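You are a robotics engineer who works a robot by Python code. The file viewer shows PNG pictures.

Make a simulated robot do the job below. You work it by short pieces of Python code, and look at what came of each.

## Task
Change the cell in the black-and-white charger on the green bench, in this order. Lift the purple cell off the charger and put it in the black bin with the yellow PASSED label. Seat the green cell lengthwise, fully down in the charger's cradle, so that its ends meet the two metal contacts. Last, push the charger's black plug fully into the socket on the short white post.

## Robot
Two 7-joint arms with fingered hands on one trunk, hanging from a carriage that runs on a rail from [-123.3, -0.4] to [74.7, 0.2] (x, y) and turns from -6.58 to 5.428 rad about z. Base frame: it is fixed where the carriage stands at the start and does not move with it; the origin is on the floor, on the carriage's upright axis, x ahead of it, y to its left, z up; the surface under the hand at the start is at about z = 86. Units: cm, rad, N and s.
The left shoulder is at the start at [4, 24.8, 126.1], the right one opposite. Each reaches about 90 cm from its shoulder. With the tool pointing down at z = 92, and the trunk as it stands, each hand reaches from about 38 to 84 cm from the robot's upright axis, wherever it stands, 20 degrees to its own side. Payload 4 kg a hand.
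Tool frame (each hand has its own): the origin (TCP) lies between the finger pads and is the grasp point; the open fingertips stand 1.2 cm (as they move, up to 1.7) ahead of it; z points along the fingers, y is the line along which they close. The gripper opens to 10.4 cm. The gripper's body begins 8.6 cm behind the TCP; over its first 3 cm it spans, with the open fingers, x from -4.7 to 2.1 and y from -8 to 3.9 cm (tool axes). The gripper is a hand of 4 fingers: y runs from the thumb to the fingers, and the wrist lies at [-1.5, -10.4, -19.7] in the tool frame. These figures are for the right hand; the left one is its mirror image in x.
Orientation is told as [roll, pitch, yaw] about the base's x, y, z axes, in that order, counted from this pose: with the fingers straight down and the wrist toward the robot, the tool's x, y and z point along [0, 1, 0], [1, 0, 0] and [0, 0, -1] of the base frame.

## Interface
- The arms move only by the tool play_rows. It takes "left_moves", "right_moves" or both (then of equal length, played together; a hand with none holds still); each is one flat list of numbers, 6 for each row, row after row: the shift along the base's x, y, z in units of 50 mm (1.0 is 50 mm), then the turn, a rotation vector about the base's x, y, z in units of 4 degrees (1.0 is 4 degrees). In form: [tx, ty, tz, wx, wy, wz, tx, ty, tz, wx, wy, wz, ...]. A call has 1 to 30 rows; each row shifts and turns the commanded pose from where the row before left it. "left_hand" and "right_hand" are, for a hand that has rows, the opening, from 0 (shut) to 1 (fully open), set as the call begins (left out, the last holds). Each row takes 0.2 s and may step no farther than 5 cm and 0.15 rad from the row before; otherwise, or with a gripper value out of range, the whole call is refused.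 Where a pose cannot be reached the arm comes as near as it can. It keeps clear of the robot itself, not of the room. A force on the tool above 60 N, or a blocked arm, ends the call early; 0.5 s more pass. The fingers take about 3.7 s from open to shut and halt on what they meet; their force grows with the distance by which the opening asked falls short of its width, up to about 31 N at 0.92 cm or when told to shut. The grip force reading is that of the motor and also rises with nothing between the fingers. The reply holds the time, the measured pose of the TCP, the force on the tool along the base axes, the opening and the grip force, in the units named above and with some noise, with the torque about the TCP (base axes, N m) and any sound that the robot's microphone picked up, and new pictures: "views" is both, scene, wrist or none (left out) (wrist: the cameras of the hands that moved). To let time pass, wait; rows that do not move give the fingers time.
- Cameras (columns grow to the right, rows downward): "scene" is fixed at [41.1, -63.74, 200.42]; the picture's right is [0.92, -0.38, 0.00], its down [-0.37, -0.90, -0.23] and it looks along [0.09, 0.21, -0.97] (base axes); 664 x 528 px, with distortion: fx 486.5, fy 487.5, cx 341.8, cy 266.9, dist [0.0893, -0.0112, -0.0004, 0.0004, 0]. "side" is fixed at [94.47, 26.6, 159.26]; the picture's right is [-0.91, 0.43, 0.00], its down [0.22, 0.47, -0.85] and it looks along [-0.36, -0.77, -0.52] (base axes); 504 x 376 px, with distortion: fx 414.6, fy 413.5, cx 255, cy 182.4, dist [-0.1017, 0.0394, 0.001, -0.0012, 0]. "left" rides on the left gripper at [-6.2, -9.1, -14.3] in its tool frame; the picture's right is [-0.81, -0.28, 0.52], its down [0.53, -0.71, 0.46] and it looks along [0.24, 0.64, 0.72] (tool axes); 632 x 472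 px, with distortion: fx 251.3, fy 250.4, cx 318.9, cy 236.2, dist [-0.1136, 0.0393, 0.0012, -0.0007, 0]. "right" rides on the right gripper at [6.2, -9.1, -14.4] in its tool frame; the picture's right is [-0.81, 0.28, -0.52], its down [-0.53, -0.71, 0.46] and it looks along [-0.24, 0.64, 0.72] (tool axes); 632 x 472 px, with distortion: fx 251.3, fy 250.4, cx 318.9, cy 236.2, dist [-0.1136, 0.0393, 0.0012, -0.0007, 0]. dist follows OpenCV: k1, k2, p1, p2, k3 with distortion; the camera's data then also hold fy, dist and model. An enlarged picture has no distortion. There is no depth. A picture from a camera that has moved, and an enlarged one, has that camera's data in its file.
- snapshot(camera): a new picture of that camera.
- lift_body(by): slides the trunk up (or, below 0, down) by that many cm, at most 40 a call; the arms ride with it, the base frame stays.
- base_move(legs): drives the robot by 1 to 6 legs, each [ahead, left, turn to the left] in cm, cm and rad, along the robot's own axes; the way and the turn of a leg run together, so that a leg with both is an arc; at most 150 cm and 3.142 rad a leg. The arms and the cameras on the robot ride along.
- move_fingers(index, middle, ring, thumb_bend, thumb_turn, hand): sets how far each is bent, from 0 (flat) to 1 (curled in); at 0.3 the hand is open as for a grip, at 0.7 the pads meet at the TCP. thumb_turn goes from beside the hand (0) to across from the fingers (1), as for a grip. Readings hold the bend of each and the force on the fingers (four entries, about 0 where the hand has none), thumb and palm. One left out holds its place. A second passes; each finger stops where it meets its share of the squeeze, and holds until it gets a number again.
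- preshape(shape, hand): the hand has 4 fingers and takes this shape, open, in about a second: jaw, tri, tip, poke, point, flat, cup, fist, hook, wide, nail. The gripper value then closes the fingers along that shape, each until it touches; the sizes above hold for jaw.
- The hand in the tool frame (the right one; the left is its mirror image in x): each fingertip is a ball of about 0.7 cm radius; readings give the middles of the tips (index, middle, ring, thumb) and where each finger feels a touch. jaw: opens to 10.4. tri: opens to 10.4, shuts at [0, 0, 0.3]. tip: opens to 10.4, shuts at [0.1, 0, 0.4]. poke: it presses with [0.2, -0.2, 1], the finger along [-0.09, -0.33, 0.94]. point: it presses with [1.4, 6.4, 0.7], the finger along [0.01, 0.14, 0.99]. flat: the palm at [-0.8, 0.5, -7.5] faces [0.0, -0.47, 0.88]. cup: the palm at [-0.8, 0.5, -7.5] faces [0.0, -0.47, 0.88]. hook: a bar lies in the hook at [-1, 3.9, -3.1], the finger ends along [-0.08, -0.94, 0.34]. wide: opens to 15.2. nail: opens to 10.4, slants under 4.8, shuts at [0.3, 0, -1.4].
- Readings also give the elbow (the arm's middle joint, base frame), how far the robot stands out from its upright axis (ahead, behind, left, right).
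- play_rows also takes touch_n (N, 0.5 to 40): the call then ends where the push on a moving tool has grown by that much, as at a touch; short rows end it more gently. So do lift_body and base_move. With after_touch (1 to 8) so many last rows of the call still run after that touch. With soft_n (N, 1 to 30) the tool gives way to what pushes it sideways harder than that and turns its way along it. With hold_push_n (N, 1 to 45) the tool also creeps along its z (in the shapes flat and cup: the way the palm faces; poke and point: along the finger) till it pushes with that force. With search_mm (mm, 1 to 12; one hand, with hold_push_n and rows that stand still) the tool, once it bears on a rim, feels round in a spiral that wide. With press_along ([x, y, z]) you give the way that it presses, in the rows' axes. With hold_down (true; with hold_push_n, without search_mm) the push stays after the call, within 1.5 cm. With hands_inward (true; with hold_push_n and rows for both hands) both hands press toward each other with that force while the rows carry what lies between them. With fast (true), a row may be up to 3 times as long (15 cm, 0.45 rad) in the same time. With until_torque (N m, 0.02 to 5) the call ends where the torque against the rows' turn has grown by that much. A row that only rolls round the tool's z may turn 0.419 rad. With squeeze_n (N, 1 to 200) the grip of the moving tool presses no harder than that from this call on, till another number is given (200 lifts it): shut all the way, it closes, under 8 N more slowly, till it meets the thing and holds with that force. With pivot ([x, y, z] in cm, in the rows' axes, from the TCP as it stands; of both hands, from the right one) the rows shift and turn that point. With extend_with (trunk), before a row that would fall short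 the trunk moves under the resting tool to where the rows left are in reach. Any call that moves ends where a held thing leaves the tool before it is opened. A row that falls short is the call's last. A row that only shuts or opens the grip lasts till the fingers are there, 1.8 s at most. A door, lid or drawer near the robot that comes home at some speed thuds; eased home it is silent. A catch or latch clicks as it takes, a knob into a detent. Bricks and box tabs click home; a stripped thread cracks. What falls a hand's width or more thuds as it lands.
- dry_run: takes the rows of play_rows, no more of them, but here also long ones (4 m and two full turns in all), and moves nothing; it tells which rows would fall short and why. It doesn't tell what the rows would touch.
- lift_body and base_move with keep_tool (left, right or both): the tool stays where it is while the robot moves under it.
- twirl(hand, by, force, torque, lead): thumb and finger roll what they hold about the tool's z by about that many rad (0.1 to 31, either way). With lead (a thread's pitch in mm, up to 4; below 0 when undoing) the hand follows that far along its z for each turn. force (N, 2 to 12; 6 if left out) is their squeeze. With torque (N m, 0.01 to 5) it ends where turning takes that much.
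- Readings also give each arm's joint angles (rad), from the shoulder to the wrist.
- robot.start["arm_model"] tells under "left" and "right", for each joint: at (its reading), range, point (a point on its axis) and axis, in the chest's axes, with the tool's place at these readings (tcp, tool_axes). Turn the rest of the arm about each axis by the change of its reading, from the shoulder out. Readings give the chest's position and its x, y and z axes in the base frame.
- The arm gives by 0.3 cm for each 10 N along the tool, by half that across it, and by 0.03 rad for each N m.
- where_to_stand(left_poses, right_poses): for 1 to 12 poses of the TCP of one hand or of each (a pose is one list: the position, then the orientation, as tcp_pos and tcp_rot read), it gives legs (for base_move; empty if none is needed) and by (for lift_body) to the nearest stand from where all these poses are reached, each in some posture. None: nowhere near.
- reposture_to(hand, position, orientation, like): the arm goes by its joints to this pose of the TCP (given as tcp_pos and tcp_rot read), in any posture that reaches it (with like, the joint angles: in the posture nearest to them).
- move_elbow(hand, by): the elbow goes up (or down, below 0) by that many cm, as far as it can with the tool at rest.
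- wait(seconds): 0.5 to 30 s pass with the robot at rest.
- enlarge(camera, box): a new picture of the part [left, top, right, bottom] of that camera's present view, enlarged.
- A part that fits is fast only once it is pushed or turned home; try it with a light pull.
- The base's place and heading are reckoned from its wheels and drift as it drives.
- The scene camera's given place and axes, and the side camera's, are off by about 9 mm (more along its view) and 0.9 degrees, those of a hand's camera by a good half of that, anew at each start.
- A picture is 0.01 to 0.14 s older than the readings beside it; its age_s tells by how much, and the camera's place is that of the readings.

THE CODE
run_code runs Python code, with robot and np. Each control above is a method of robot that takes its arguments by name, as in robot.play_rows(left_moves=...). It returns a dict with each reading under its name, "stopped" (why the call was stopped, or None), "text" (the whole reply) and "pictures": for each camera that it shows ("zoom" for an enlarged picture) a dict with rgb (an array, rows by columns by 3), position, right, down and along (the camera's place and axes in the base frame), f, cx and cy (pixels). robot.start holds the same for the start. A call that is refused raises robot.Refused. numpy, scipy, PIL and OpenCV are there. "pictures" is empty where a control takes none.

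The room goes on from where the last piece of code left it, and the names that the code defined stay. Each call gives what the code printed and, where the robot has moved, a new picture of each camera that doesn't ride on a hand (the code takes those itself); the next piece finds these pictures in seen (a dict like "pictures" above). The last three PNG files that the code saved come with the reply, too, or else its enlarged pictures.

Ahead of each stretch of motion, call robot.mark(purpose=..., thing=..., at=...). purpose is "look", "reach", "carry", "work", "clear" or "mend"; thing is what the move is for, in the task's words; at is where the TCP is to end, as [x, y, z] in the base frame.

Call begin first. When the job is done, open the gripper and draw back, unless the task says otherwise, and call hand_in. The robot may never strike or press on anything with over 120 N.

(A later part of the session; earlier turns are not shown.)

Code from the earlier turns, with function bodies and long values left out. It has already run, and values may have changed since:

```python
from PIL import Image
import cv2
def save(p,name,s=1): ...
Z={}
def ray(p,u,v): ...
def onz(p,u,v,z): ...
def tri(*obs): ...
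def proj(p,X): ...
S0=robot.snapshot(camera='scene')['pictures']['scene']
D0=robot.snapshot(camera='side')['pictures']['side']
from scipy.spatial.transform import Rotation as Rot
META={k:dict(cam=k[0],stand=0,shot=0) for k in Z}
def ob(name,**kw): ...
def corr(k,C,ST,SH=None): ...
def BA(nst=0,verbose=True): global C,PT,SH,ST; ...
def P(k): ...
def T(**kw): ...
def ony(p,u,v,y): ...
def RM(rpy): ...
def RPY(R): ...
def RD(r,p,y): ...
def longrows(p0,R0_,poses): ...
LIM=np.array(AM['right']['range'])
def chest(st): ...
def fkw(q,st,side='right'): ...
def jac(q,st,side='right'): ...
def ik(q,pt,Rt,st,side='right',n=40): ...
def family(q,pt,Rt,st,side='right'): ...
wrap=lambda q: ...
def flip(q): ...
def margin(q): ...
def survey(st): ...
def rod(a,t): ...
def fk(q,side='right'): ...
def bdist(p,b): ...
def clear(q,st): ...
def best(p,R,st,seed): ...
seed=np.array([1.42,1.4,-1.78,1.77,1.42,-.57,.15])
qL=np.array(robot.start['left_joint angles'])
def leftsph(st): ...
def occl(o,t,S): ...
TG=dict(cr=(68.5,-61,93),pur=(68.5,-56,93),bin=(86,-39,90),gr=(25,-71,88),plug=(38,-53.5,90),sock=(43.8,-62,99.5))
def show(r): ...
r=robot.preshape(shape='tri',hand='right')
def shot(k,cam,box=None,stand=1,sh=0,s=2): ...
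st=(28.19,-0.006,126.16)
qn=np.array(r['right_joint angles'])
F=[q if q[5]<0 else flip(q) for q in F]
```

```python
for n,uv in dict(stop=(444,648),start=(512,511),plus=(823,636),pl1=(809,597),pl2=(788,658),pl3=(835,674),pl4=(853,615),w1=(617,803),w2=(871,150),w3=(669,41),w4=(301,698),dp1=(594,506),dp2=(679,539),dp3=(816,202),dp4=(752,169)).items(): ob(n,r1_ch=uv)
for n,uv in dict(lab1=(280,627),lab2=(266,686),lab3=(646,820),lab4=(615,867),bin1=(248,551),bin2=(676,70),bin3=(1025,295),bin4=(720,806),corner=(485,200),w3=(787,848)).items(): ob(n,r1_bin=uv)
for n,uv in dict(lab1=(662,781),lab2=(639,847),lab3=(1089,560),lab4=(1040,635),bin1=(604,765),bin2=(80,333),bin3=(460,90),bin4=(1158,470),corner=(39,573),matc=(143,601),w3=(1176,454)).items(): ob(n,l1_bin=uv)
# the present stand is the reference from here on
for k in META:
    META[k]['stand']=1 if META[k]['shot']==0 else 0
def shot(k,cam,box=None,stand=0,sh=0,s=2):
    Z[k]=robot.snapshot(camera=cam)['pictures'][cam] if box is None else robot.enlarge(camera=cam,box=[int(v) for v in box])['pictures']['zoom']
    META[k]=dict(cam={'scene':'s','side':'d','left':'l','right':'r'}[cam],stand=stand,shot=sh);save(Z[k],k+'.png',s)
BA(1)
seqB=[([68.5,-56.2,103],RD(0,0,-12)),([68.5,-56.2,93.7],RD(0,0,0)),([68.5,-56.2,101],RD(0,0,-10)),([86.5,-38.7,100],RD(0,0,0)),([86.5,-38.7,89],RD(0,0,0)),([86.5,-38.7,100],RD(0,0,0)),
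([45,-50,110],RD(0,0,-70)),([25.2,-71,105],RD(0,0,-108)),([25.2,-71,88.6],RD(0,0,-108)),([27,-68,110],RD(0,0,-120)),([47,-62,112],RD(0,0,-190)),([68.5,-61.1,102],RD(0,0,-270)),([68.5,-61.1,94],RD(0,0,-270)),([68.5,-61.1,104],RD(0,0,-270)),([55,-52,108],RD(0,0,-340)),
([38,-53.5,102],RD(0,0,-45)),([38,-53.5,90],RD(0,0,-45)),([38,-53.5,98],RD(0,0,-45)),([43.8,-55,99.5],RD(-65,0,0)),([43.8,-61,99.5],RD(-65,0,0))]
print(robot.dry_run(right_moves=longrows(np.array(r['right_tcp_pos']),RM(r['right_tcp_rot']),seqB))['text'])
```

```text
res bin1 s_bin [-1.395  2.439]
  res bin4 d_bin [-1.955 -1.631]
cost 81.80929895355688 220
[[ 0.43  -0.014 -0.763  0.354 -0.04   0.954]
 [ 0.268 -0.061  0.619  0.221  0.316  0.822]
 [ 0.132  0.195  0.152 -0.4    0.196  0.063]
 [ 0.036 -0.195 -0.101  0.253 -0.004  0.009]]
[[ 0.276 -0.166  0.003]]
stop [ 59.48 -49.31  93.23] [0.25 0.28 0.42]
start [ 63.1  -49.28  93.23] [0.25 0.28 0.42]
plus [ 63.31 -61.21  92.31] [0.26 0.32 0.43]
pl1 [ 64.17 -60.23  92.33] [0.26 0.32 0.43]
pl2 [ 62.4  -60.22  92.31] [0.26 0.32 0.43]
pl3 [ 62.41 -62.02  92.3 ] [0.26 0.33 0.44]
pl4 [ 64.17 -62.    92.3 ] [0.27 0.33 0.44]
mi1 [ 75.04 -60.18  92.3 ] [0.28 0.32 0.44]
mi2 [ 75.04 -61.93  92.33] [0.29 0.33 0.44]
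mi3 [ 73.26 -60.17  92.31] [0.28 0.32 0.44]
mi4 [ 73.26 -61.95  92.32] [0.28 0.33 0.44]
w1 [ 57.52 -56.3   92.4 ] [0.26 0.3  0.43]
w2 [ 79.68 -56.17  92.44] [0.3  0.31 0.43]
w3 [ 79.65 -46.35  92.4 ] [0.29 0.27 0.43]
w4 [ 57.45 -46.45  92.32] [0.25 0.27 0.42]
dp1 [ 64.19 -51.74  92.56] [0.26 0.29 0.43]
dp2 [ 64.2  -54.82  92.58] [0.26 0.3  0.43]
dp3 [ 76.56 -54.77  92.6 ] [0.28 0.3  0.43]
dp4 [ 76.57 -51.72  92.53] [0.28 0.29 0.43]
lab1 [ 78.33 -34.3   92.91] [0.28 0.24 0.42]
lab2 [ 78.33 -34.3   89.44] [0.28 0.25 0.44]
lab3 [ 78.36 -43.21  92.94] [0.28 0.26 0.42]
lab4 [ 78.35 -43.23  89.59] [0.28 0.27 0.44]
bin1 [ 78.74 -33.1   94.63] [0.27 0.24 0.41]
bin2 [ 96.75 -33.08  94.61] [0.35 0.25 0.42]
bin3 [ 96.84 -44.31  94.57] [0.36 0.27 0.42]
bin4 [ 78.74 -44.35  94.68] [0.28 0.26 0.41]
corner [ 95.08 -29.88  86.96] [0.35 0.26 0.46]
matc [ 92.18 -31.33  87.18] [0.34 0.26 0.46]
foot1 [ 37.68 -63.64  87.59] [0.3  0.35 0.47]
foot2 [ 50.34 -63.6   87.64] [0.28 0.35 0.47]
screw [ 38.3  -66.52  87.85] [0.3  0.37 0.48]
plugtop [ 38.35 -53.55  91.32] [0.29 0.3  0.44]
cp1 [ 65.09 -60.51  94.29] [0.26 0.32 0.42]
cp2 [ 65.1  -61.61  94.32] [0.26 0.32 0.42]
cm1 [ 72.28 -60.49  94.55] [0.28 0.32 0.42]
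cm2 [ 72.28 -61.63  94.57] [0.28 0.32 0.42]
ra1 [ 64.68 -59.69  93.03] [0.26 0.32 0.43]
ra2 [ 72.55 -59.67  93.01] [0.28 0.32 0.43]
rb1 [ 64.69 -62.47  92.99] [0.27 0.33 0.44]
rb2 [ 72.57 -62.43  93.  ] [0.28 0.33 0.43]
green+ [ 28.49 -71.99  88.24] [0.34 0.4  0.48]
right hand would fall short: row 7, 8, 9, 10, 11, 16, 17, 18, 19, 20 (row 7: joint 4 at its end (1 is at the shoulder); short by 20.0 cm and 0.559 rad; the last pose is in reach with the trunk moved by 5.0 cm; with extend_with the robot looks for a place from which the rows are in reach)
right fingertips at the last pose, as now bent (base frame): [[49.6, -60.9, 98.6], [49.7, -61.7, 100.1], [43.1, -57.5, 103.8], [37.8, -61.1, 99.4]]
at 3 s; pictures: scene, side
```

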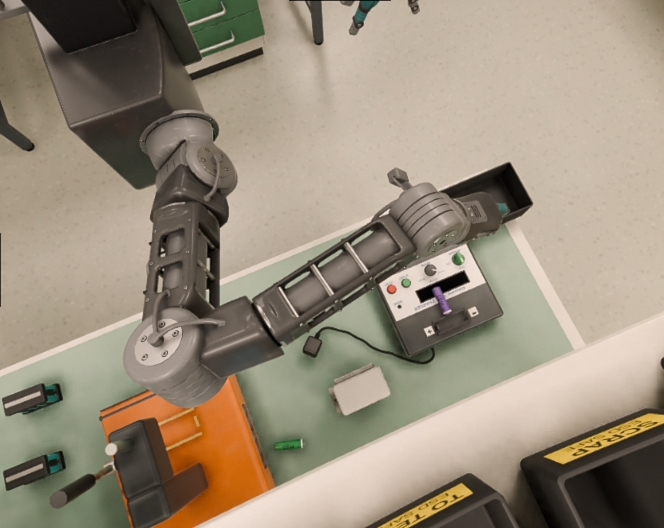

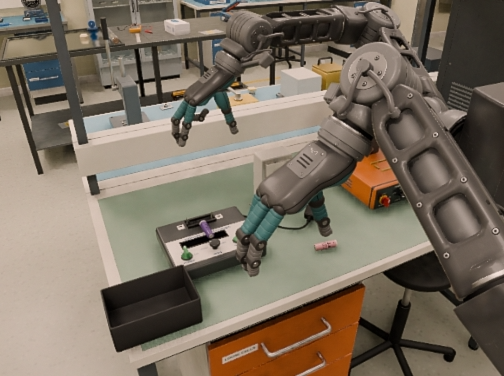

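```python
def dry(seq,off=(0,0,0),**k):
    t=robot.dry_run(right_moves=longrows(np.array(r['right_tcp_pos'])+off,RM(r['right_tcp_rot']),seq),**k)['text'];print(t.split('\n')[0]);return t
A=seqB[:6]
for mid in ([([60,-62,108],RD(0,0,-40)),([40,-71,109],RD(0,0,-75))],[([62,-58,102],RD(0,0,-60)),([44,-70,109],RD(0,0,-100))],[([58,-55,99],RD(0,0,-30)),([35,-60,96],RD(0,0,-40))]):
    G=[([26,-72,103],RD(0,0,-100)),([25.4,-71,88.9],RD(0,0,-108))]
    dry(A+mid+G)
    H=[([27,-72,104],RD(0,0,-108)),([33,-72,110],RD(0,0,-125)),([48,-68,110],RD(0,0,-190)),([68.5,-61.1,102],RD(0,0,-270)),([68.5,-61.1,94],RD(0,0,-270))]
    dry(A+mid+G+H)
for n,(p,R) in dict(green=([25.4,-71,88.9],RD(0,0,-108)),greenup=([26,-72,105],RD(0,0,-108)),cr=([68.5,-61.1,94],RD(0,0,90)),pur=([68.5,-56.2,93.9],RD(0,0,0))).items():
    print(n)
    F=[wrap(q) for q in family(seed,p,R,st)];F=[q if q[5]>0 else flip(q) for q in F]
    for q in F[::2]:
        if margin(q)>-0.25 and fkw(q,st)[2][3][2]>110: print('  ',q.round(2),fkw(q,st)[2][3].round(0),round(margin(q),2),clear(q,st))
```

```text
nd_with the robot looks for a place from which the rows are in reach)
right hand would fall short: row 9, 10 (row 9: joint 2 at its end (1 is at the shoulder); short by 12.9 cm and 0.0 rad; another posture of the arm reaches the last pose; with extend_with the robot looks for a place from which the rows are in reach)
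right hand would fall short: row 9, 10, 11, 12 (row 9: joint 2 at its end (1 is at the shoulder); short by 12.9 cm and 0.0 rad; another posture of the arm reaches the last pose; with extend_with the robot looks for a place from which the rows are in reach)
right hand would fall short: row 8, 9, 10 (row 8: joint 2, 5 at its end (1 is at the shoulder); short by 9.2 cm and 0.07 rad; another posture of the arm reaches the last pose; with extend_with the robot looks for a place from which the rows are in reach)
right hand would fall short: row 8, 9, 10, 11, 12, 13, 14 (row 8: joint 2, 5 at its end (1 is at the shoulder); short by 9.2 cm and 0.07 rad; another posture of the arm reaches the last pose; with extend_with the robot looks for a place from which the rows are in reach)
green
   [-1.36  2.38 -1.1   2.06  2.56  0.73  1.62] [ 53. -49. 129.] -0.21 (np.float64(4.7), 'post')
   [-1.17  2.32 -1.16  2.06  2.61  0.66  1.43] [ 51. -51. 133.] -0.01 (np.float64(4.8), 'wbase')
   [-0.97  2.27 -1.23  2.06  2.68  0.6   1.24] [ 48. -52. 136.] 0.18 (np.float64(4.8), 'wbase')
   [-0.79  2.23 -1.31  2.06  2.77  0.55  1.04] [ 45. -52. 138.] 0.09 (np.float64(4.8), 'wbase')
   [-0.61  2.21 -1.4   2.06  2.87  0.51  0.85] [ 42. -53. 140.] -0.0 (np.float64(4.8), 'wbase')
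   [-0.43  2.19 -1.48  2.06  2.97  0.49  0.65] [ 39. -53. 141.] -0.11 (np.float64(4.8), 'wbase')
   [-0.26  2.19 -1.57  2.06  3.08  0.48  0.45] [ 36. -53. 142.] -0.22 (np.float64(4.8), 'wbase')
   [-0.09  2.19 -1.66  2.06 -3.08  0.48  0.25] [ 33. -53. 143.] -0.22 (np.float64(4.8), 'wbase')
   [ 0.09  2.21 -1.74  2.06 -2.97  0.49  0.05] [ 30. -53. 143.] -0.11 (np.float64(4.8), 'wbase')
   [ 0.26  2.23 -1.83  2.06 -2.86  0.52 -0.15] [ 27. -52. 143.] -0.0 (np.float64(4.8), 'wbase')
   [ 0.44  2.26 -1.9   2.06 -2.76  0.55 -0.35] [ 23. -52. 143.] 0.1 (np.float64(4.8), 'wbase')
   [ 0.62  2.31 -1.97  2.06 -2.68  0.6  -0.55] [ 19. -51. 142.] 0.19 (np.float64(4.8), 'wbase')
   [ 0.8   2.37 -2.03  2.06 -2.61  0.66 -0.75] [ 16. -49. 140.] 0.2 (np.float64(4.8), 'wbase')
   [ 0.99  2.44 -2.08  2.06 -2.56  0.74 -0.95] [ 12. -48. 138.] 0.12 (np.float64(4.3), 'wlever')
   [ 1.18  2.53 -2.1   2.06 -2.54  0.83 -1.14] [  8. -46. 134.] 0.04 (np.float64(3.4), 'wlever')
   [ 1.37  2.63 -2.11  2.06 -2.54  0.93 -1.32] [  5. -43. 130.] -0.06 (np.float64(1.7), 'whead')
   [ 1.56  2.72 -2.09  2.06 -2.56  1.03 -1.5 ] [  3. -40. 125.] -0.16 (np.float64(1.4), 'whead')
greenup
   [-0.26  2.65 -1.68  2.17  2.37  0.17  1.11] [ 39. -43. 153.] -0.09 (np.float64(11.2), 'shelf')
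   [-0.2   2.66 -1.68  2.17  2.57  0.15  0.89] [ 37. -43. 153.] -0.09 (np.float64(11.2), 'shelf')
   [-0.16  2.66 -1.68  2.17  2.76  0.13  0.67] [ 36. -43. 153.] -0.1 (np.float64(11.2), 'shelf')
   [-0.13  2.67 -1.68  2.17  2.97  0.12  0.45] [ 35. -42. 153.] -0.1 (np.float64(11.1), 'shelf')
   [-0.07  2.67 -1.69  2.17 -2.91  0.12  0.01] [ 33. -42. 154.] -0.11 (np.float64(11.1), 'shelf')
   [-0.03  2.68 -1.69  2.17 -2.71  0.13 -0.21] [ 32. -42. 154.] -0.11 (np.float64(11.2), 'shelf')
   [ 0.01  2.68 -1.69  2.17 -2.52  0.15 -0.43] [ 31. -42. 154.] -0.12 (np.float64(11.2), 'shelf')
   [ 0.07  2.69 -1.69  2.17 -2.33  0.18 -0.66] [ 30. -42. 154.] -0.12 (np.float64(11.2), 'shelf')
   [ 0.16  2.7  -1.7   2.17 -2.16  0.24 -0.88] [ 27. -42. 154.] -0.13 (np.float64(11.3), 'shelf')
   [ 0.3   2.71 -1.7   2.17 -2.03  0.35 -1.08] [ 23. -41. 153.] -0.15 (np.float64(11.5), 'shelf')
   [ 0.49  2.73 -1.7   2.17 -1.98  0.49 -1.25] [ 18. -40. 151.] -0.17 (np.float64(11.7), 'whead')
   [ 0.69  2.76 -1.69  2.17 -1.98  0.66 -1.38] [ 13. -40. 148.] -0.19 (np.float64(9.4), 'wlever')
   [ 0.91  2.78 -1.68  2.17 -2.01  0.83 -1.5 ] [  9. -39. 144.] -0.22 (np.float64(7.4), 'wlever')
   [ 1.12  2.8  -1.66  2.17 -2.06  1.   -1.6 ] [  5. -38. 139.] -0.24 (np.float64(5.6), 'wlever')
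cr
   [1.51 0.34 1.89 1.06 1.58 1.92 0.17] [ 61. -39. 123.] 0.08 (np.float64(15.5), 'post')
   [1.63 0.39 2.04 1.06 1.39 1.81 0.18] [ 61. -40. 126.] 0.19 (np.float64(15.5), 'post')
   [1.74 0.45 2.19 1.06 1.19 1.71 0.21] [ 60. -41. 129.] 0.3 (np.float64(15.5), 'post')
   [1.84 0.53 2.33 1.06 0.99 1.61 0.26] [ 58. -43. 131.] 0.23 (np.float64(15.5), 'post')
   [1.94 0.62 2.48 1.06 0.79 1.52 0.33] [ 56. -45. 133.] 0.09 (np.float64(15.5), 'post')
   [2.02 0.71 2.62 1.06 0.59 1.45 0.42] [ 54. -47. 134.] -0.05 (np.float64(15.5), 'shelf')
   [2.09 0.82 2.76 1.06 0.38 1.4  0.51] [ 52. -49. 134.] -0.19 (np.float64(14.3), 'shelf')
   [ 2.04  1.31 -2.64  1.06 -0.54  1.44  0.97] [ 42. -56. 128.] -0.08 (np.float64(11.5), 'post')
   [ 1.89  1.35 -2.41  1.06 -0.64  1.47  1.01] [ 41. -56. 127.] 0.16 (np.float64(10.8), 'post')
   [ 1.73  1.38 -2.18  1.06 -0.72  1.49  1.05] [ 41. -56. 126.] 0.39 (np.float64(10.2), 'post')
   [ 1.55  1.4  -1.94  1.06 -0.78  1.51  1.07] [ 40. -56. 125.] 0.49 (np.float64(9.6), 'post')
   [ 1.37  1.41 -1.71  1.06 -0.83  1.54  1.09] [ 40. -56. 124.] 0.47 (np.float64(9.2), 'post')
   [ 1.19  1.41 -1.48  1.06 -0.88  1.56  1.11] [ 40. -56. 123.] 0.45 (np.float64(8.7), 'post')
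   [ 1.    1.4  -1.25  1.06 -0.93  1.58  1.13] [ 39. -56. 123.] 0.43 (np.float64(8.2), 'post')
   [ 0.83  1.39 -1.02  1.06 -0.99  1.6   1.14] [ 39. -56. 122.] 0.4 (np.float64(7.7), 'post')
   [ 0.66  1.36 -0.79  1.06 -1.06  1.64  1.16] [ 39. -56. 120.] 0.37 (np.float64(7.0), 'post')
   [ 0.51  1.32 -0.56  1.06 -1.15  1.68  1.19] [ 39. -56. 119.] 0.33 (np.float64(6.2), 'post')
   [ 0.39  1.25 -0.33  1.06 -1.27  1.75  1.21] [ 39. -55. 117.] 0.26 (np.float64(5.1), 'post')
   [ 0.33  1.16 -0.12  1.06 -1.42  1.83  1.23] [ 39. -55. 115.] 0.17 (np.float64(3.8), 'post')
   [ 0.33  1.05  0.07  1.06 -1.6   1.93  1.24] [ 40. -53. 112.] 0.07 (np.float64(2.5), 'post')
pur
   [-0.14  2.12 -0.73  1.92  0.57  0.04  1.4 ] [ 36. -54. 141.] 0.44 (np.float64(7.4), 'post')
   [-0.12  2.12 -0.73  1.92  0.35  0.03  1.61] [ 36. -54. 141.] 0.45 (np.float64(7.4), 'post')
   [-0.11  2.11 -0.74  1.92  0.14  0.03  1.82] [ 36. -54. 141.] 0.45 (np.float64(7.4), 'post')
   [-0.1   2.11 -0.74  1.92 -0.08  0.03  2.03] [ 36. -54. 141.] 0.46 (np.float64(7.4), 'post')
   [-0.09  2.1  -0.74  1.92 -0.29  0.03  2.24] [ 35. -54. 140.] 0.46 (np.float64(7.4), 'post')
   [-0.08  2.09 -0.75  1.92 -0.51  0.04  2.45] [ 35. -54. 140.] 0.47 (np.float64(7.4), 'post')
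   [-0.07  2.09 -0.76  1.92 -0.72  0.04  2.66] [ 35. -54. 140.] 0.35 (np.float64(7.4), 'post')
   [-0.05  2.08 -0.77  1.92 -0.94  0.05  2.86] [ 35. -54. 140.] 0.14 (np.float64(7.4), 'post')
   [-0.01  2.06 -0.78  1.92 -1.16  0.08  3.06] [ 34. -55. 139.] -0.06 (np.float64(7.4), 'post')
   [ 0.09  2.02 -0.83  1.92 -1.36  0.13 -3.06] [ 33. -55. 138.] -0.06 (np.float64(7.4), 'post')
   [ 0.27  1.95 -0.94  1.92 -1.5   0.22 -2.99] [ 31. -56. 136.] 0.02 (np.float64(7.4), 'post')
   [ 0.5   1.91 -1.09  1.92 -1.58  0.3  -2.98] [ 29. -56. 134.] 0.03 (np.float64(7.4), 'post')
   [ 0.73  1.88 -1.26  1.92 -1.63  0.37 -2.98] [ 28. -57. 132.] 0.02 (np.float64(7.2), 'post')
   [ 0.96  1.86 -1.44  1.92 -1.67  0.44 -3.  ] [ 27. -57. 130.] 0.01 (np.float64(6.9), 'post')
   [ 1.18  1.86 -1.62  1.92 -1.7   0.5  -3.01] [ 26. -57. 128.] -0.01 (np.float64(6.6), 'post')
   [ 1.41  1.87 -1.8   1.92 -1.73  0.56 -3.03] [ 25. -57. 127.] -0.03 (np.float64(6.4), 'post')
   [ 1.64  1.89 -1.97  1.92 -1.77  0.63 -3.05] [ 24. -57. 124.] -0.05 (np.float64(6.1), 'post')
   [ 1.88  1.93 -2.13  1.92 -1.81  0.7  -3.08] [ 24. -56. 122.] -0.08 (np.float64(5.8), 'post')
   [ 2.1   1.99 -2.28  1.92 -1.86  0.8  -3.12] [ 23. -55. 119.] -0.12 (np.float64(5.4), 'post')
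   [ 2.32  2.09 -2.39  1.92 -1.92  0.92  3.11] [ 23. -54. 115.] -0.11 (np.float64(4.7), 'post')
   [ 2.52  2.21 -2.45  1.92 -2.    1.06  3.04] [ 23. -52. 110.] -0.04 (np.float64(4.0), 'post')
at 3 s; pictures: scene, side
```

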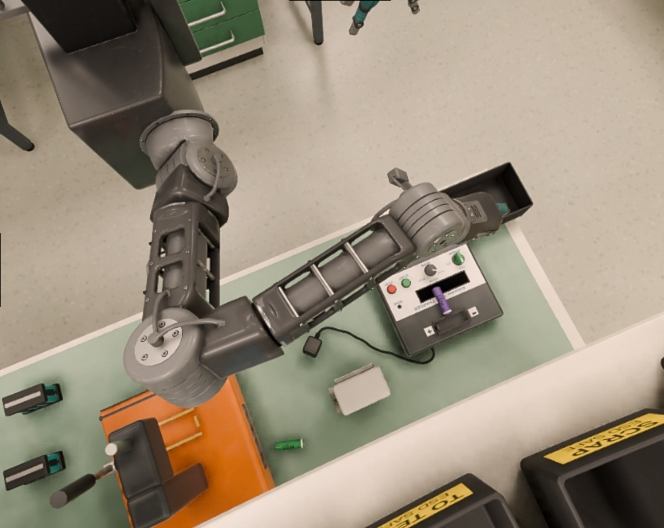

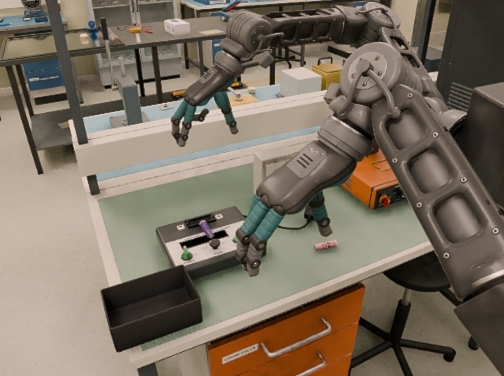

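```python
from scipy.spatial.transform import Slerp
mid=LIM.mean(1);half=(LIM[:,1]-LIM[:,0])/2
def simpath(q,seq,st,verbose=True):
    p0,R0_,_,_=fkw(q,st)
    for p,R in seq:
        p=np.array(p,float);rv=Rot.from_matrix(R@R0_.T).as_rotvec();n=int(max(np.linalg.norm(p-p0)/3,np.linalg.norm(rv)/.1))+1;mm=9;cl=(99,'');okk=True
        for s in np.linspace(0,1,n+1)[1:]:
            pp=p0+(p-p0)*s;RR=Rot.from_rotvec(rv*s).as_matrix()@R0_
            q,ok=ik(q,pp,RR,st);nn=np.linalg.svd(jac(q,st)[0])[2][-1];g=(((q-mid)/half)**5/half)@nn
            q,ok=ik(q-nn*np.clip(g*.8,-.1,.1),pp,RR,st);okk&=ok;mm=min(mm,margin(q));cl=min(cl,clear(q,st))
        if verbose: print(p,np.degrees(RPY(R)).round(0),okk,q.round(2),round(mm,2),fkw(q,st)[2][3].round(0),float(cl[0]),cl[1])
        p0,R0_=p,R
    return q
q,_=ik([0.81,2.04,-1.04,1.99,1.79,-0.65,0.01],[68.5,-56.2,107],RD(0,0,0),st)
seqA=[([68.5,-56.2,94],RD(0,0,0)),([68.5,-56.2,100],RD(0,0,0)),([87,-38.7,100],RD(0,0,0)),([87,-38.7,89],RD(0,0,0)),([87,-38.7,100],RD(0,0,0)),([58,-51,102],RD(0,0,35)),([30,-54,104],RD(0,0,65)),([25.4,-71,98],RD(0,0,72)),([25.4,-71,89],RD(0,0,72)),([26,-71,104],RD(0,0,72)),([33,-70,110],RD(0,0,55)),([50,-68,111],RD(0,0,0)),([62,-64,108],RD(0,0,-50)),([68.5,-61.1,100],RD(0,0,-90)),([68.5,-61.1,94],RD(0,0,-90))]
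q=simpath(q,seqA,st)
st2=(st[0],st[1],141)
q=simpath(q,[([55,-54,106],RD(0,0,-70)),([38.3,-53.5,100],RD(0,0,-45)),([38.3,-53.5,90.5],RD(0,0,-45)),([38.3,-53.5,97],RD(0,0,-45)),([44,-55,99.7],RD(-65,0,0)),([44,-61,99.7],RD(-65,0,0))],st2)
res=[]
for z in (102,106,110):
  for yaw in (0,20,40):
    F=[wrap(q) for q in family(seed,[68.5,-56.2,z],RD(0,0,yaw),st)];F=[q if q[5]<0 else flip(q) for q in F]
    for q in F:
        if margin(q)>0.3 and q[4]>1.2 and q[5]<-.3:
            path=np.array([fkw(qn+(q-qn)*s,st)[0] for s in np.linspace(0,1,21)])
            L=np.linspace(path[0],path[-1],50);dev=max(np.linalg.norm(L-x,axis=1).min() for x in path)
            res.append((round(dev,1),z,yaw,list(q.round(2))))
for z in (102,106,110):
  for yaw in (0,20,40):
    c=[x for x in res if x[1]==z and x[2]==yaw]
    if c: x=min(c);print(x[:3],np.array(x[3]))
```

```text
[ 68.5 -56.2  94. ] [0. 0. 0.] True [ 0.7   1.88 -1.24  1.93  1.52 -0.37  0.16] 0.52 [ 28. -57. 132.] 7.3 post
[ 68.5 -56.2 100. ] [0. 0. 0.] True [ 0.77  1.96 -1.17  1.98  1.66 -0.49  0.07] 0.54 [ 26. -56. 134.] 8.8 post
[ 87.  -38.7 100. ] [0. 0. 0.] True [ 0.87  1.18 -0.89  1.77  1.   -1.07  0.56] 0.53 [ 44. -54. 118.] 9.7 post
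[ 87.  -38.7  89. ] [0. 0. 0.] True [ 0.73  1.11 -0.97  1.66  0.86 -0.86  0.61] 0.76 [ 44. -53. 115.] 7.7 post
[ 87.  -38.7 100. ] [0. 0. 0.] True [ 0.87  1.19 -0.9   1.77  1.   -1.07  0.57] 0.74 [ 44. -54. 118.] 8.2 post
[ 58. -51. 102.] [ 0.  0. 35.] True [ 1.1   2.19 -1.44  2.13  2.24 -0.76 -1.01] 0.38 [ 18. -53. 134.] 5.4 wlever
[ 30. -54. 104.] [ 0.  0. 65.] True [ 1.28  2.77 -1.68  2.08  2.33 -1.49 -1.99] -0.2 [  4. -39. 134.] 2.9 wlever
[ 25.4 -71.   98. ] [ 0.  0. 72.] True [ 1.32  2.32 -1.86  1.29  2.31 -1.67 -2.45] -0.14 [ 12. -50. 130.] 0.3 wlever
[ 25.4 -71.   89. ] [ 0.  0. 72.] True [ 1.55  2.24 -2.11  1.17  2.24 -1.58 -2.52] 0.26 [ 14. -52. 125.] 0.8 wlever
[ 26. -71. 104.] [ 0.  0. 72.] True [ 1.29  2.37 -1.69  1.32  2.3  -1.78 -2.37] 0.19 [ 11. -49. 132.] 0.4 wlever
[ 33. -70. 110.] [ 0.  0. 55.] True [ 1.28  2.4  -1.51  1.44  2.41 -1.7  -1.92] 0.16 [ 11. -49. 133.] 0.7 wlever
[ 50. -68. 111.] [0. 0. 0.] True [ 1.44  2.38 -1.42  1.86  2.04 -1.05 -0.62] 0.15 [ 11. -49. 129.] 1.1 wlever
[ 62. -64. 108.] [  0.   0. -50.] True [ 1.17  2.11 -1.27  2.1   1.15 -1.05  1.07] 0.19 [ 19. -54. 133.] 2.3 wlever
[ 68.5 -61.1 100. ] [  0.   0. -90.] True [ 1.03  1.63 -1.23  1.92  0.92 -1.58  1.91] 0.41 [ 33. -57. 127.] 7.7 wlever
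[ 68.5 -61.1  94. ] [  0.   0. -90.] True [ 0.94  1.58 -1.29  1.87  0.86 -1.48  2.  ] 0.46 [ 34. -57. 125.] 10.9 post
[ 55. -54. 106.] [  0.   0. -70.] True [ 0.76  1.97 -1.49  2.38  0.55 -1.15  2.13] 0.13 [ 25. -56. 148.] 6.6 shelf
[ 38.3 -53.5 100. ] [  0.   0. -45.] True [ 0.72  2.21 -2.12  2.38 -0.55 -0.69  2.48] 0.06 [ 19. -52. 153.] 8.8 shelf
[ 38.3 -53.5  90.5] [  0.   0. -45.] True [ 0.72  1.82 -2.26  2.13 -0.62 -0.88  2.71] 0.19 [ 27. -57. 144.] 7.1 shelf
[ 38.3 -53.5  97. ] [  0.   0. -45.] True [ 0.62  2.06 -2.1   2.31 -0.61 -0.79  2.62] 0.2 [ 23. -55. 151.] 7.7 shelf
[ 44.  -55.   99.7] [-65.   0.   0.] True [ 0.19  1.59 -1.71  2.27 -0.64 -1.73  1.39] 0.13 [ 32. -57. 139.] 6.6 shelf
[ 44.  -61.   99.7] [-65.   0.   0.] True [ 0.15  1.69 -1.66  2.18 -0.64 -1.57  1.49] 0.27 [ 31. -57. 142.] 6.6 shelf
(np.float64(14.4), 102, 0) [ 0.35  2.12 -0.88  1.99  1.99 -0.32 -0.09]
(np.float64(17.9), 102, 20) [ 0.38  2.04 -0.89  1.85  2.49 -0.52 -0.89]
(np.float64(21.5), 102, 40) [ 0.42  1.93 -0.85  1.7   2.55 -0.81 -1.25]
(np.float64(15.3), 106, 0) [ 0.25  2.26 -0.8   1.99  2.37 -0.31 -0.36]
(np.float64(18.7), 106, 20) [ 0.44  2.1  -0.86  1.86  2.48 -0.6  -0.84]
(np.float64(22.4), 106, 40) [ 0.47  1.97 -0.82  1.71  2.53 -0.88 -1.19]
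(np.float64(17.2), 110, 0) [ 0.41  2.25 -0.8   1.99  2.21 -0.47 -0.22]
(np.float64(20.2), 110, 20) [ 0.48  2.13 -0.81  1.86  2.47 -0.69 -0.78]
(np.float64(23.9), 110, 40) [ 0.52  1.99 -0.77  1.71  2.5  -0.97 -1.12]
at 3 s; pictures: none, as the robot has not moved
```

```python
def dry(seq,off=(0,0,0),**k):
    d=robot.dry_run(right_moves=longrows(np.array(r['right_tcp_pos'])+off,RM(r['right_tcp_rot']),seq),**k);print(d['text'].split('\n')[0][:230]);return d
A=seqB[:6]
W=[([72,-52,105],RD(0,0,-80)),([57,-62,109],RD(0,0,-160)),([42,-68,110],RD(0,0,-230)),([28,-71,108],RD(0,0,-280)),([25.4,-71,100],RD(0,0,72)),([25.4,-71,89],RD(0,0,72))]
d=dry(A+W);print(d.keys());print(d['text'])
X1=[([26,-71,104],RD(0,0,72)),([33,-70,110],RD(0,0,55)),([50,-68,111],RD(0,0,0)),([62,-64,108],RD(0,0,-50)),([68.5,-61.1,100],RD(0,0,-90)),([68.5,-61.1,94],RD(0,0,-90))]
X2=[([26,-71,104],RD(0,0,72)),([33,-70,109],RD(0,0,65)),([52,-66,109],RD(0,0,45)),([66,-60,99],RD(0,0,0)),([68.5,-61.1,98],RD(0,0,-90)),([68.5,-61.1,94],RD(0,0,-90))]
X3=[([26,-71,104],RD(0,0,72)),([33,-70,109],RD(0,0,90)),([50,-68,110],RD(0,0,160)),([62,-64,106],RD(0,0,220)),([68.5,-61.1,100],RD(0,0,-90)),([68.5,-61.1,94],RD(0,0,-90))]
for X in (X1,X2,X3): dry(A+W+X)
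q=simpath(qn,A+W+X2,st)
```

```text
right hand would fall short: row 8 (row 8: joint 6 at its end (1 is at the shoulder); short by 11.7 cm and 0.89 rad; another posture of the arm reaches the last pose; with extend_with the robot looks for a place from which the row
dict_keys(['stopped', 'text', 'right hand would fall short', 'right fingertips at the last pose, as now bent (base frame)', 'pictures'])
right hand would fall short: row 8 (row 8: joint 6 at its end (1 is at the shoulder); short by 11.7 cm and 0.89 rad; another posture of the arm reaches the last pose; with extend_with the robot looks for a place from which the rows are in reach)
right fingertips at the last pose, as now bent (base frame): [[26.4, -65.2, 88.6], [28.1, -65.6, 88.5], [27.5, -72.4, 93.9], [23.5, -76.7, 88.7]]
right hand would fall short: row 8, 16, 17, 18 (row 8: joint 6 at its end (1 is at the shoulder); short by 11.7 cm and 0.89 rad; another posture of the arm reaches the last pose; with extend_with the robot looks for a place from w
right hand would fall short: row 8 (row 8: joint 6 at its end (1 is at the shoulder); short by 11.7 cm and 0.89 rad; another posture of the arm reaches the last pose; with extend_with the robot looks for a place from which the row
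right hand would fall short: row 8 (row 8: joint 6 at its end (1 is at the shoulder); short by 11.7 cm and 0.89 rad; another posture of the arm reaches the last pose; with extend_with the robot looks for a place from which the row
[ 68.5 -56.2 103. ] [  0.   0. -12.] True [ 0.72  2.02 -1.06  2.05 -1.72  0.57 -2.63] 0.11 [ 25. -55. 136.] 10.4 shelf
[ 68.5 -56.2  93.7] [0. 0. 0.] True [ 0.62  1.88 -1.18  1.92 -1.61  0.34 -2.98] 0.03 [ 29. -57. 133.] 7.2 post
[ 68.5 -56.2 101. ] [  0.   0. -10.] True [ 0.63  2.01 -1.05  2.04 -1.72  0.48 -2.65] 0.16 [ 26. -55. 136.] 8.9 post
[ 86.5 -38.7 100. ] [0. 0. 0.] True [ 0.79  1.17 -0.8   1.79 -2.16  1.09 -2.59] 0.41 [ 44. -54. 117.] 9.0 post
[ 86.5 -38.7  89. ] [0. 0. 0.] True [ 0.73  1.13 -0.98  1.68 -2.29  0.86 -2.51] 0.43 [ 44. -53. 115.] 7.8 post
[ 86.5 -38.7 100. ] [0. 0. 0.] True [ 0.94  1.22 -0.99  1.79 -2.12  1.04 -2.55] 0.45 [ 44. -55. 119.] 8.4 post
[ 72. -52. 105.] [  0.   0. -80.] True [ 1.04  1.5  -1.06  2.05 -2.23  1.78 -1.28] 0.23 [ 37. -57. 125.] 10.9 post
[ 57. -62. 109.] [   0.    0. -160.] True [ 0.87  1.73 -0.88  1.79 -1.66  2.16 -0.31] -0.16 [ 31. -57. 129.] 12.6 shelf
[ 42. -68. 110.] [  0.   0. 130.] True [ 0.32  2.25 -1.07  1.52 -0.71  1.73  0.12] -0.14 [ 28. -52. 144.] 2.7 shelf
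[ 28. -71. 108.] [ 0.  0. 80.] True [ 0.43  2.32 -1.65  1.34 -0.23  1.62  0.3 ] 0.24 [ 23. -51. 144.] 2.0 shelf
[ 25.4 -71.  100. ] [ 0.  0. 72.] True [ 0.48  2.2  -1.86  1.3  -0.11  1.48  0.27] 0.28 [ 23. -53. 140.] 3.6 shelf
[ 25.4 -71.   89. ] [ 0.  0. 72.] True [ 0.53  1.93 -2.05  1.17  0.03  1.35  0.15] 0.43 [ 26. -56. 133.] 4.1 wbase
[ 26. -71. 104.] [ 0.  0. 72.] True [ 0.32  2.25 -1.79  1.32 -0.01  1.53  0.22] 0.32 [ 26. -52. 143.] 3.8 shelf
[ 33. -70. 109.] [ 0.  0. 65.] True [ 0.22  2.36 -1.6   1.42  0.08  1.53  0.44] 0.2 [ 27. -50. 147.] 1.2 shelf
[ 52. -66. 109.] [ 0.  0. 45.] True [ 0.17  2.38 -1.19  1.6   0.17  1.16  1.05] 0.17 [ 29. -49. 147.] 1.3 shelf
[ 66. -60.  99.] [0. 0. 0.] True [ 0.01  2.24 -0.88  1.91  0.3   0.2   1.68] 0.2 [ 34. -52. 145.] 4.0 shelf
[ 68.5 -61.1  98. ] [  0.   0. -90.] True [-0.14  1.83 -0.27  1.9   1.07 -1.36  2.07] 0.26 [ 36. -56. 133.] 7.7 post
[ 68.5 -61.1  94. ] [  0.   0. -90.] True [-0.29  1.7  -0.15  1.87  0.95 -1.38  2.07] 0.62 [ 36. -57. 129.] 11.6 shelf
at 3 s; pictures: scene, side
```

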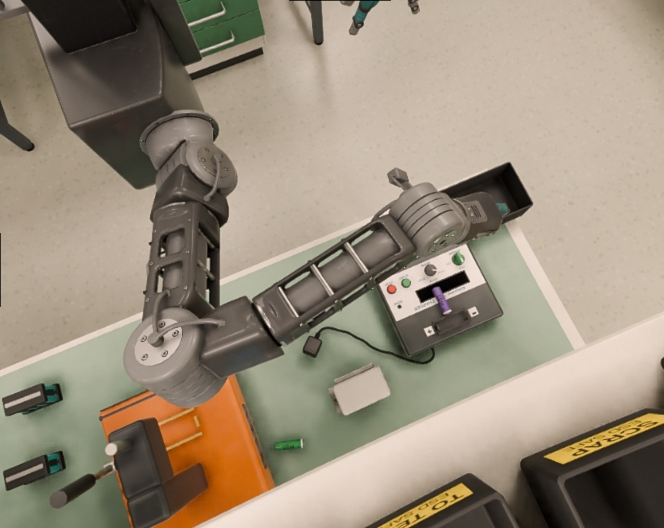

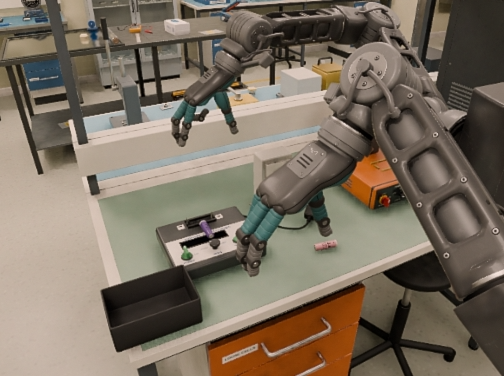

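```python
from scipy.interpolate import PchipInterpolator
from scipy.spatial.transform import RotationSpline
def cur(): return np.array(r['right_tcp_pos'],float),RM(r['right_tcp_rot'])
def path(wps,start=None,v=4.0,w=0.135,ease=True):
    p0,R0_=start or cur()
    Ps=np.array([p0]+[p for p,_ in wps],float);Rs=[R0_]+[R for _,R in wps]
    d=[max(np.linalg.norm(Ps[i+1]-Ps[i])/v,Rot.from_matrix(Rs[i+1]@Rs[i].T).magnitude()/w,1e-3) for i in range(len(wps))]
    t=np.r_[0,np.cumsum(d)];fp=PchipInterpolator(t,Ps);fr=Slerp(t,Rot.from_matrix(np.array(Rs)))
    tt=np.linspace(0,t[-1],600);pp=fp(tt);rr=fr(tt)
    s=np.r_[0,np.cumsum(np.maximum(np.linalg.norm(np.diff(pp,axis=0),axis=1)/v,(rr[1:]*rr[:-1].inv()).magnitude()/w)+1e-9)]
    n=max(1,int(np.ceil(s[-1])));wt=np.ones(n)
    if ease and n>=2:
        wt=np.r_[.5,np.ones(n-1),.45,.2]
    u=np.interp(np.cumsum(wt)/wt.sum()*s[-1],s,tt)
    return [(fp(x),fr(x).as_matrix()) for x in u]
def go(wps,hand=None,v=4.0,w=0.135,check=True,ease=True,start=None,still=0,**k):
    global r
    start=start or cur();poses=path(wps,start,v,w,ease);rows=longrows(*start,poses)+[0.]*6*still
    for i in range(0,len(rows),180):
        part=rows[i:i+180]
        if check:
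            d=robot.dry_run(right_moves=part)
            if 'short' in d['text'].split('\n')[0] and 'row' in d['text'].split('\n')[0] and 'none' not in d['text'].split('\n')[0].lower() and 'no row' not in d['text'].split('\n')[0].lower():
                print('NOT MOVED',d['text']);return False
        a=dict(k)
        if hand is not None and i==0: a['right_hand']=hand
        r=robot.play_rows(right_moves=part,**a)
        if r['stopped']: break
    show(r);return True
print(robot.dry_run(right_moves=longrows(*cur(),path([([68.6,-56.0,105],RD(0,0,-11)),([68.6,-56.2,98],RD(0,0,-6))])))['text'])
print(robot.dry_run(right_moves=longrows(*cur(),path([([68.6,-56.0,105],RD(0,0,-11)),([68.6,-56.2,98],RD(0,0,-3)),([68.6,-56.2,94],RD(0,0,0))])))['text'])
robot.mark(purpose='reach',thing='purple cell',at=[68.6,-56.2,94])
if go([([68.6,-56.0,105],RD(0,0,-11)),([68.6,-56.2,98],RD(0,0,-6))],hand=0.42):
    shot('R2','right',sh=2)
```

```text
every row is in reach
right fingertips at the last pose, as now bent (base frame): [[74.4, -56.0, 97.6], [74.4, -57.7, 97.5], [67.6, -58.6, 102.9], [62.6, -55.5, 97.7]]
every row is in reach
right fingertips at the last pose, as now bent (base frame): [[74.4, -55.3, 93.6], [74.5, -57.0, 93.5], [67.9, -58.7, 98.9], [62.6, -56.2, 93.7]]
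stopped None t 5.5
  right_tcp_pos [68.7, -56.27, 97.89]
  right_tcp_rot [0.0, -0.003, -0.102]
  right_contact_force [-0.2, 0.8, -0.3]
  right_torque [-0.02, 0.0, 0.02]
  right_grip_width 4.35
  right_grip_force 0.1
  right_shape tri
  right_bend [0.53, 0.53, 0.95, 0.53, 1.0]
  right_finger forces [0.0, 0.0, 0.0, 0.0, 0.0, 0.1]
  right_fingertips [[0.93, 2.91, 0.32], [-0.9, 2.95, 0.33], [-2.45, -0.73, -5.55], [0.02, -2.87, 0.23]]
  right_joint angles [0.557, 1.977, -1.063, 1.993, -1.686, 0.393, -2.752]
  right_elbow [27.81, -55.76, 135.74]
  robot x, y, heading [28.38, 0.1, -0.006]
  chest position [28.19, 0.1, 126.16]
at 5 s; pictures: scene, side, R2.png
```

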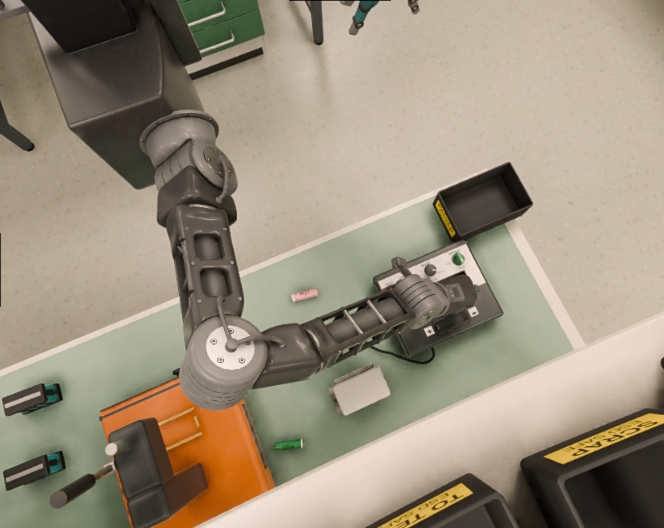

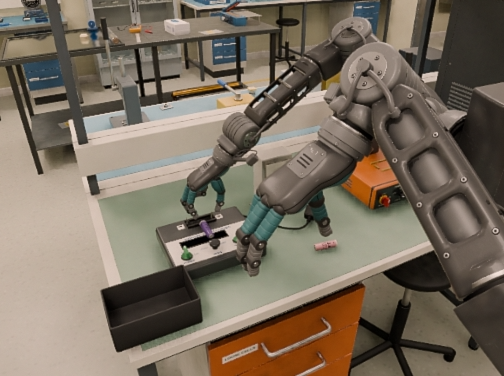

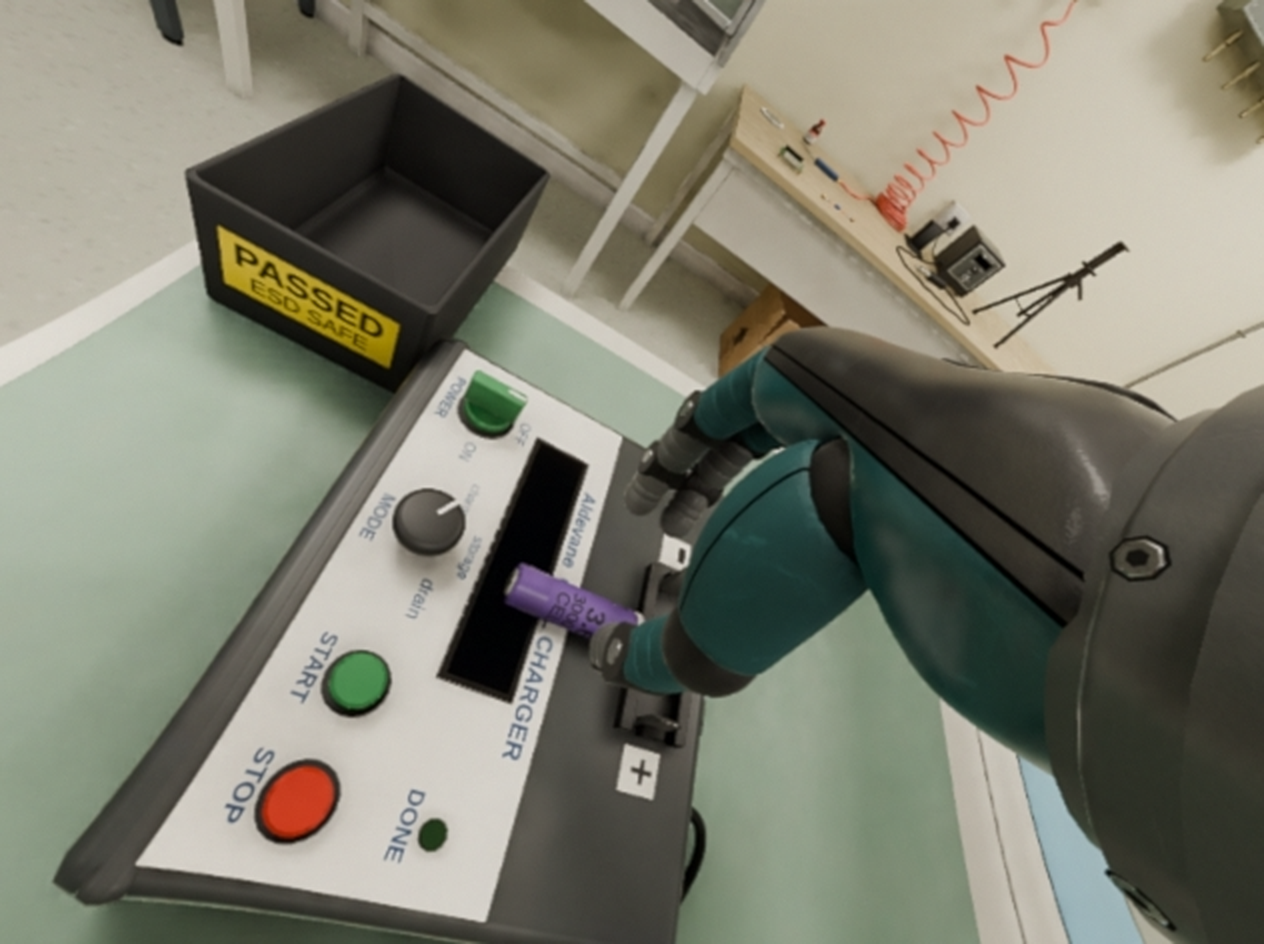

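```python
for n,uv in dict(stop=(299,798),start=(358,680),plus=(641,773),pl1=(625,744),pl2=(616,791),pl3=(653,799),pl4=(660,753),w1=(487,921),w2=(622,437),w3=(466,349),w4=(135,865),dp1=(436,677),dp2=(512,703),dp3=(588,464),dp4=(538,437),lab1=(217,226),lab2=(223,282),lab3=(400,324),lab4=(390,369),bin1=(192,174),bin2=(398,77),bin3=(546,175),bin4=(434,310)).items(): ob(n,R2=uv)
ob('pur-',d_cr=(722,648),r_cr=(178,135),l_ch=(691,392),R2=(511,583))
BA(1,False)
for n in ['plus','w1','w2','w3','w4','pur-','cp1','cp2','cm1','cm2','ra1','rb2','bin1','bin3','matc','green+']: print(n,PT[n])
shot('d2','side',[160,165,260,260],sh=2)
def overlay(k,pts,name=None,s=2):
    im=cv2.resize(Z[k]['rgb'],None,fx=s,fy=s,interpolation=cv2.INTER_CUBIC);p=P(k)
    for X,rad in pts:
        uv=(proj(p,X)+.5)*s-.5;cv2.circle(im,tuple(int(round(a)) for a in uv),max(2,int(rad*p['f']*s/np.linalg.norm(np.array(X)-p['position']))),(255,0,0),1)
    Image.fromarray(im).save((name or k)+'.png')
def tips():
    p,R=cur();return np.array(r['right_fingertips'])@R.T+p
overlay('d2',[(t,.7) for t in tips()])
shot('r2_z','right',[240,220,380,360],sh=2);overlay('r2_z',[(t,.7) for t in tips()])
```

```text
res bin1 s_bin [-1.224  2.641]
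  res bin4 d_bin [-2.024 -1.614]
cost 96.52206613261139 271
[[ 0.42   0.289 -1.505  0.376 -0.068  0.962]
 [ 0.124  0.147 -0.164  0.163  0.349  0.765]
 [ 0.024  0.27   0.262 -0.453  0.134  0.094]
 [ 0.114 -0.07   0.015  0.296 -0.06   0.034]]
[[-0.026 -0.153  0.002]]
plus [ 63.352 -61.539  91.618]
w1 [ 57.502 -56.575  91.73 ]
w2 [ 79.93  -56.438  91.748]
w3 [ 79.898 -46.502  91.723]
w4 [ 57.424 -46.595  91.664]
pur- [ 68.701 -53.22   92.463]
cp1 [ 65.161 -60.835  93.621]
cp2 [ 65.169 -61.947  93.655]
cm1 [ 72.443 -60.812  93.886]
cm2 [ 72.437 -61.968  93.903]
ra1 [ 64.741 -60.005  92.353]
rb2 [ 72.737 -62.775  92.315]
bin1 [ 78.984 -33.098  93.987]
bin3 [ 97.295 -44.438  93.911]
matc [ 92.579 -31.289  86.452]
green+ [ 28.106 -72.446  87.506]
at 5 s; pictures: d2.png, r2_z.png
```

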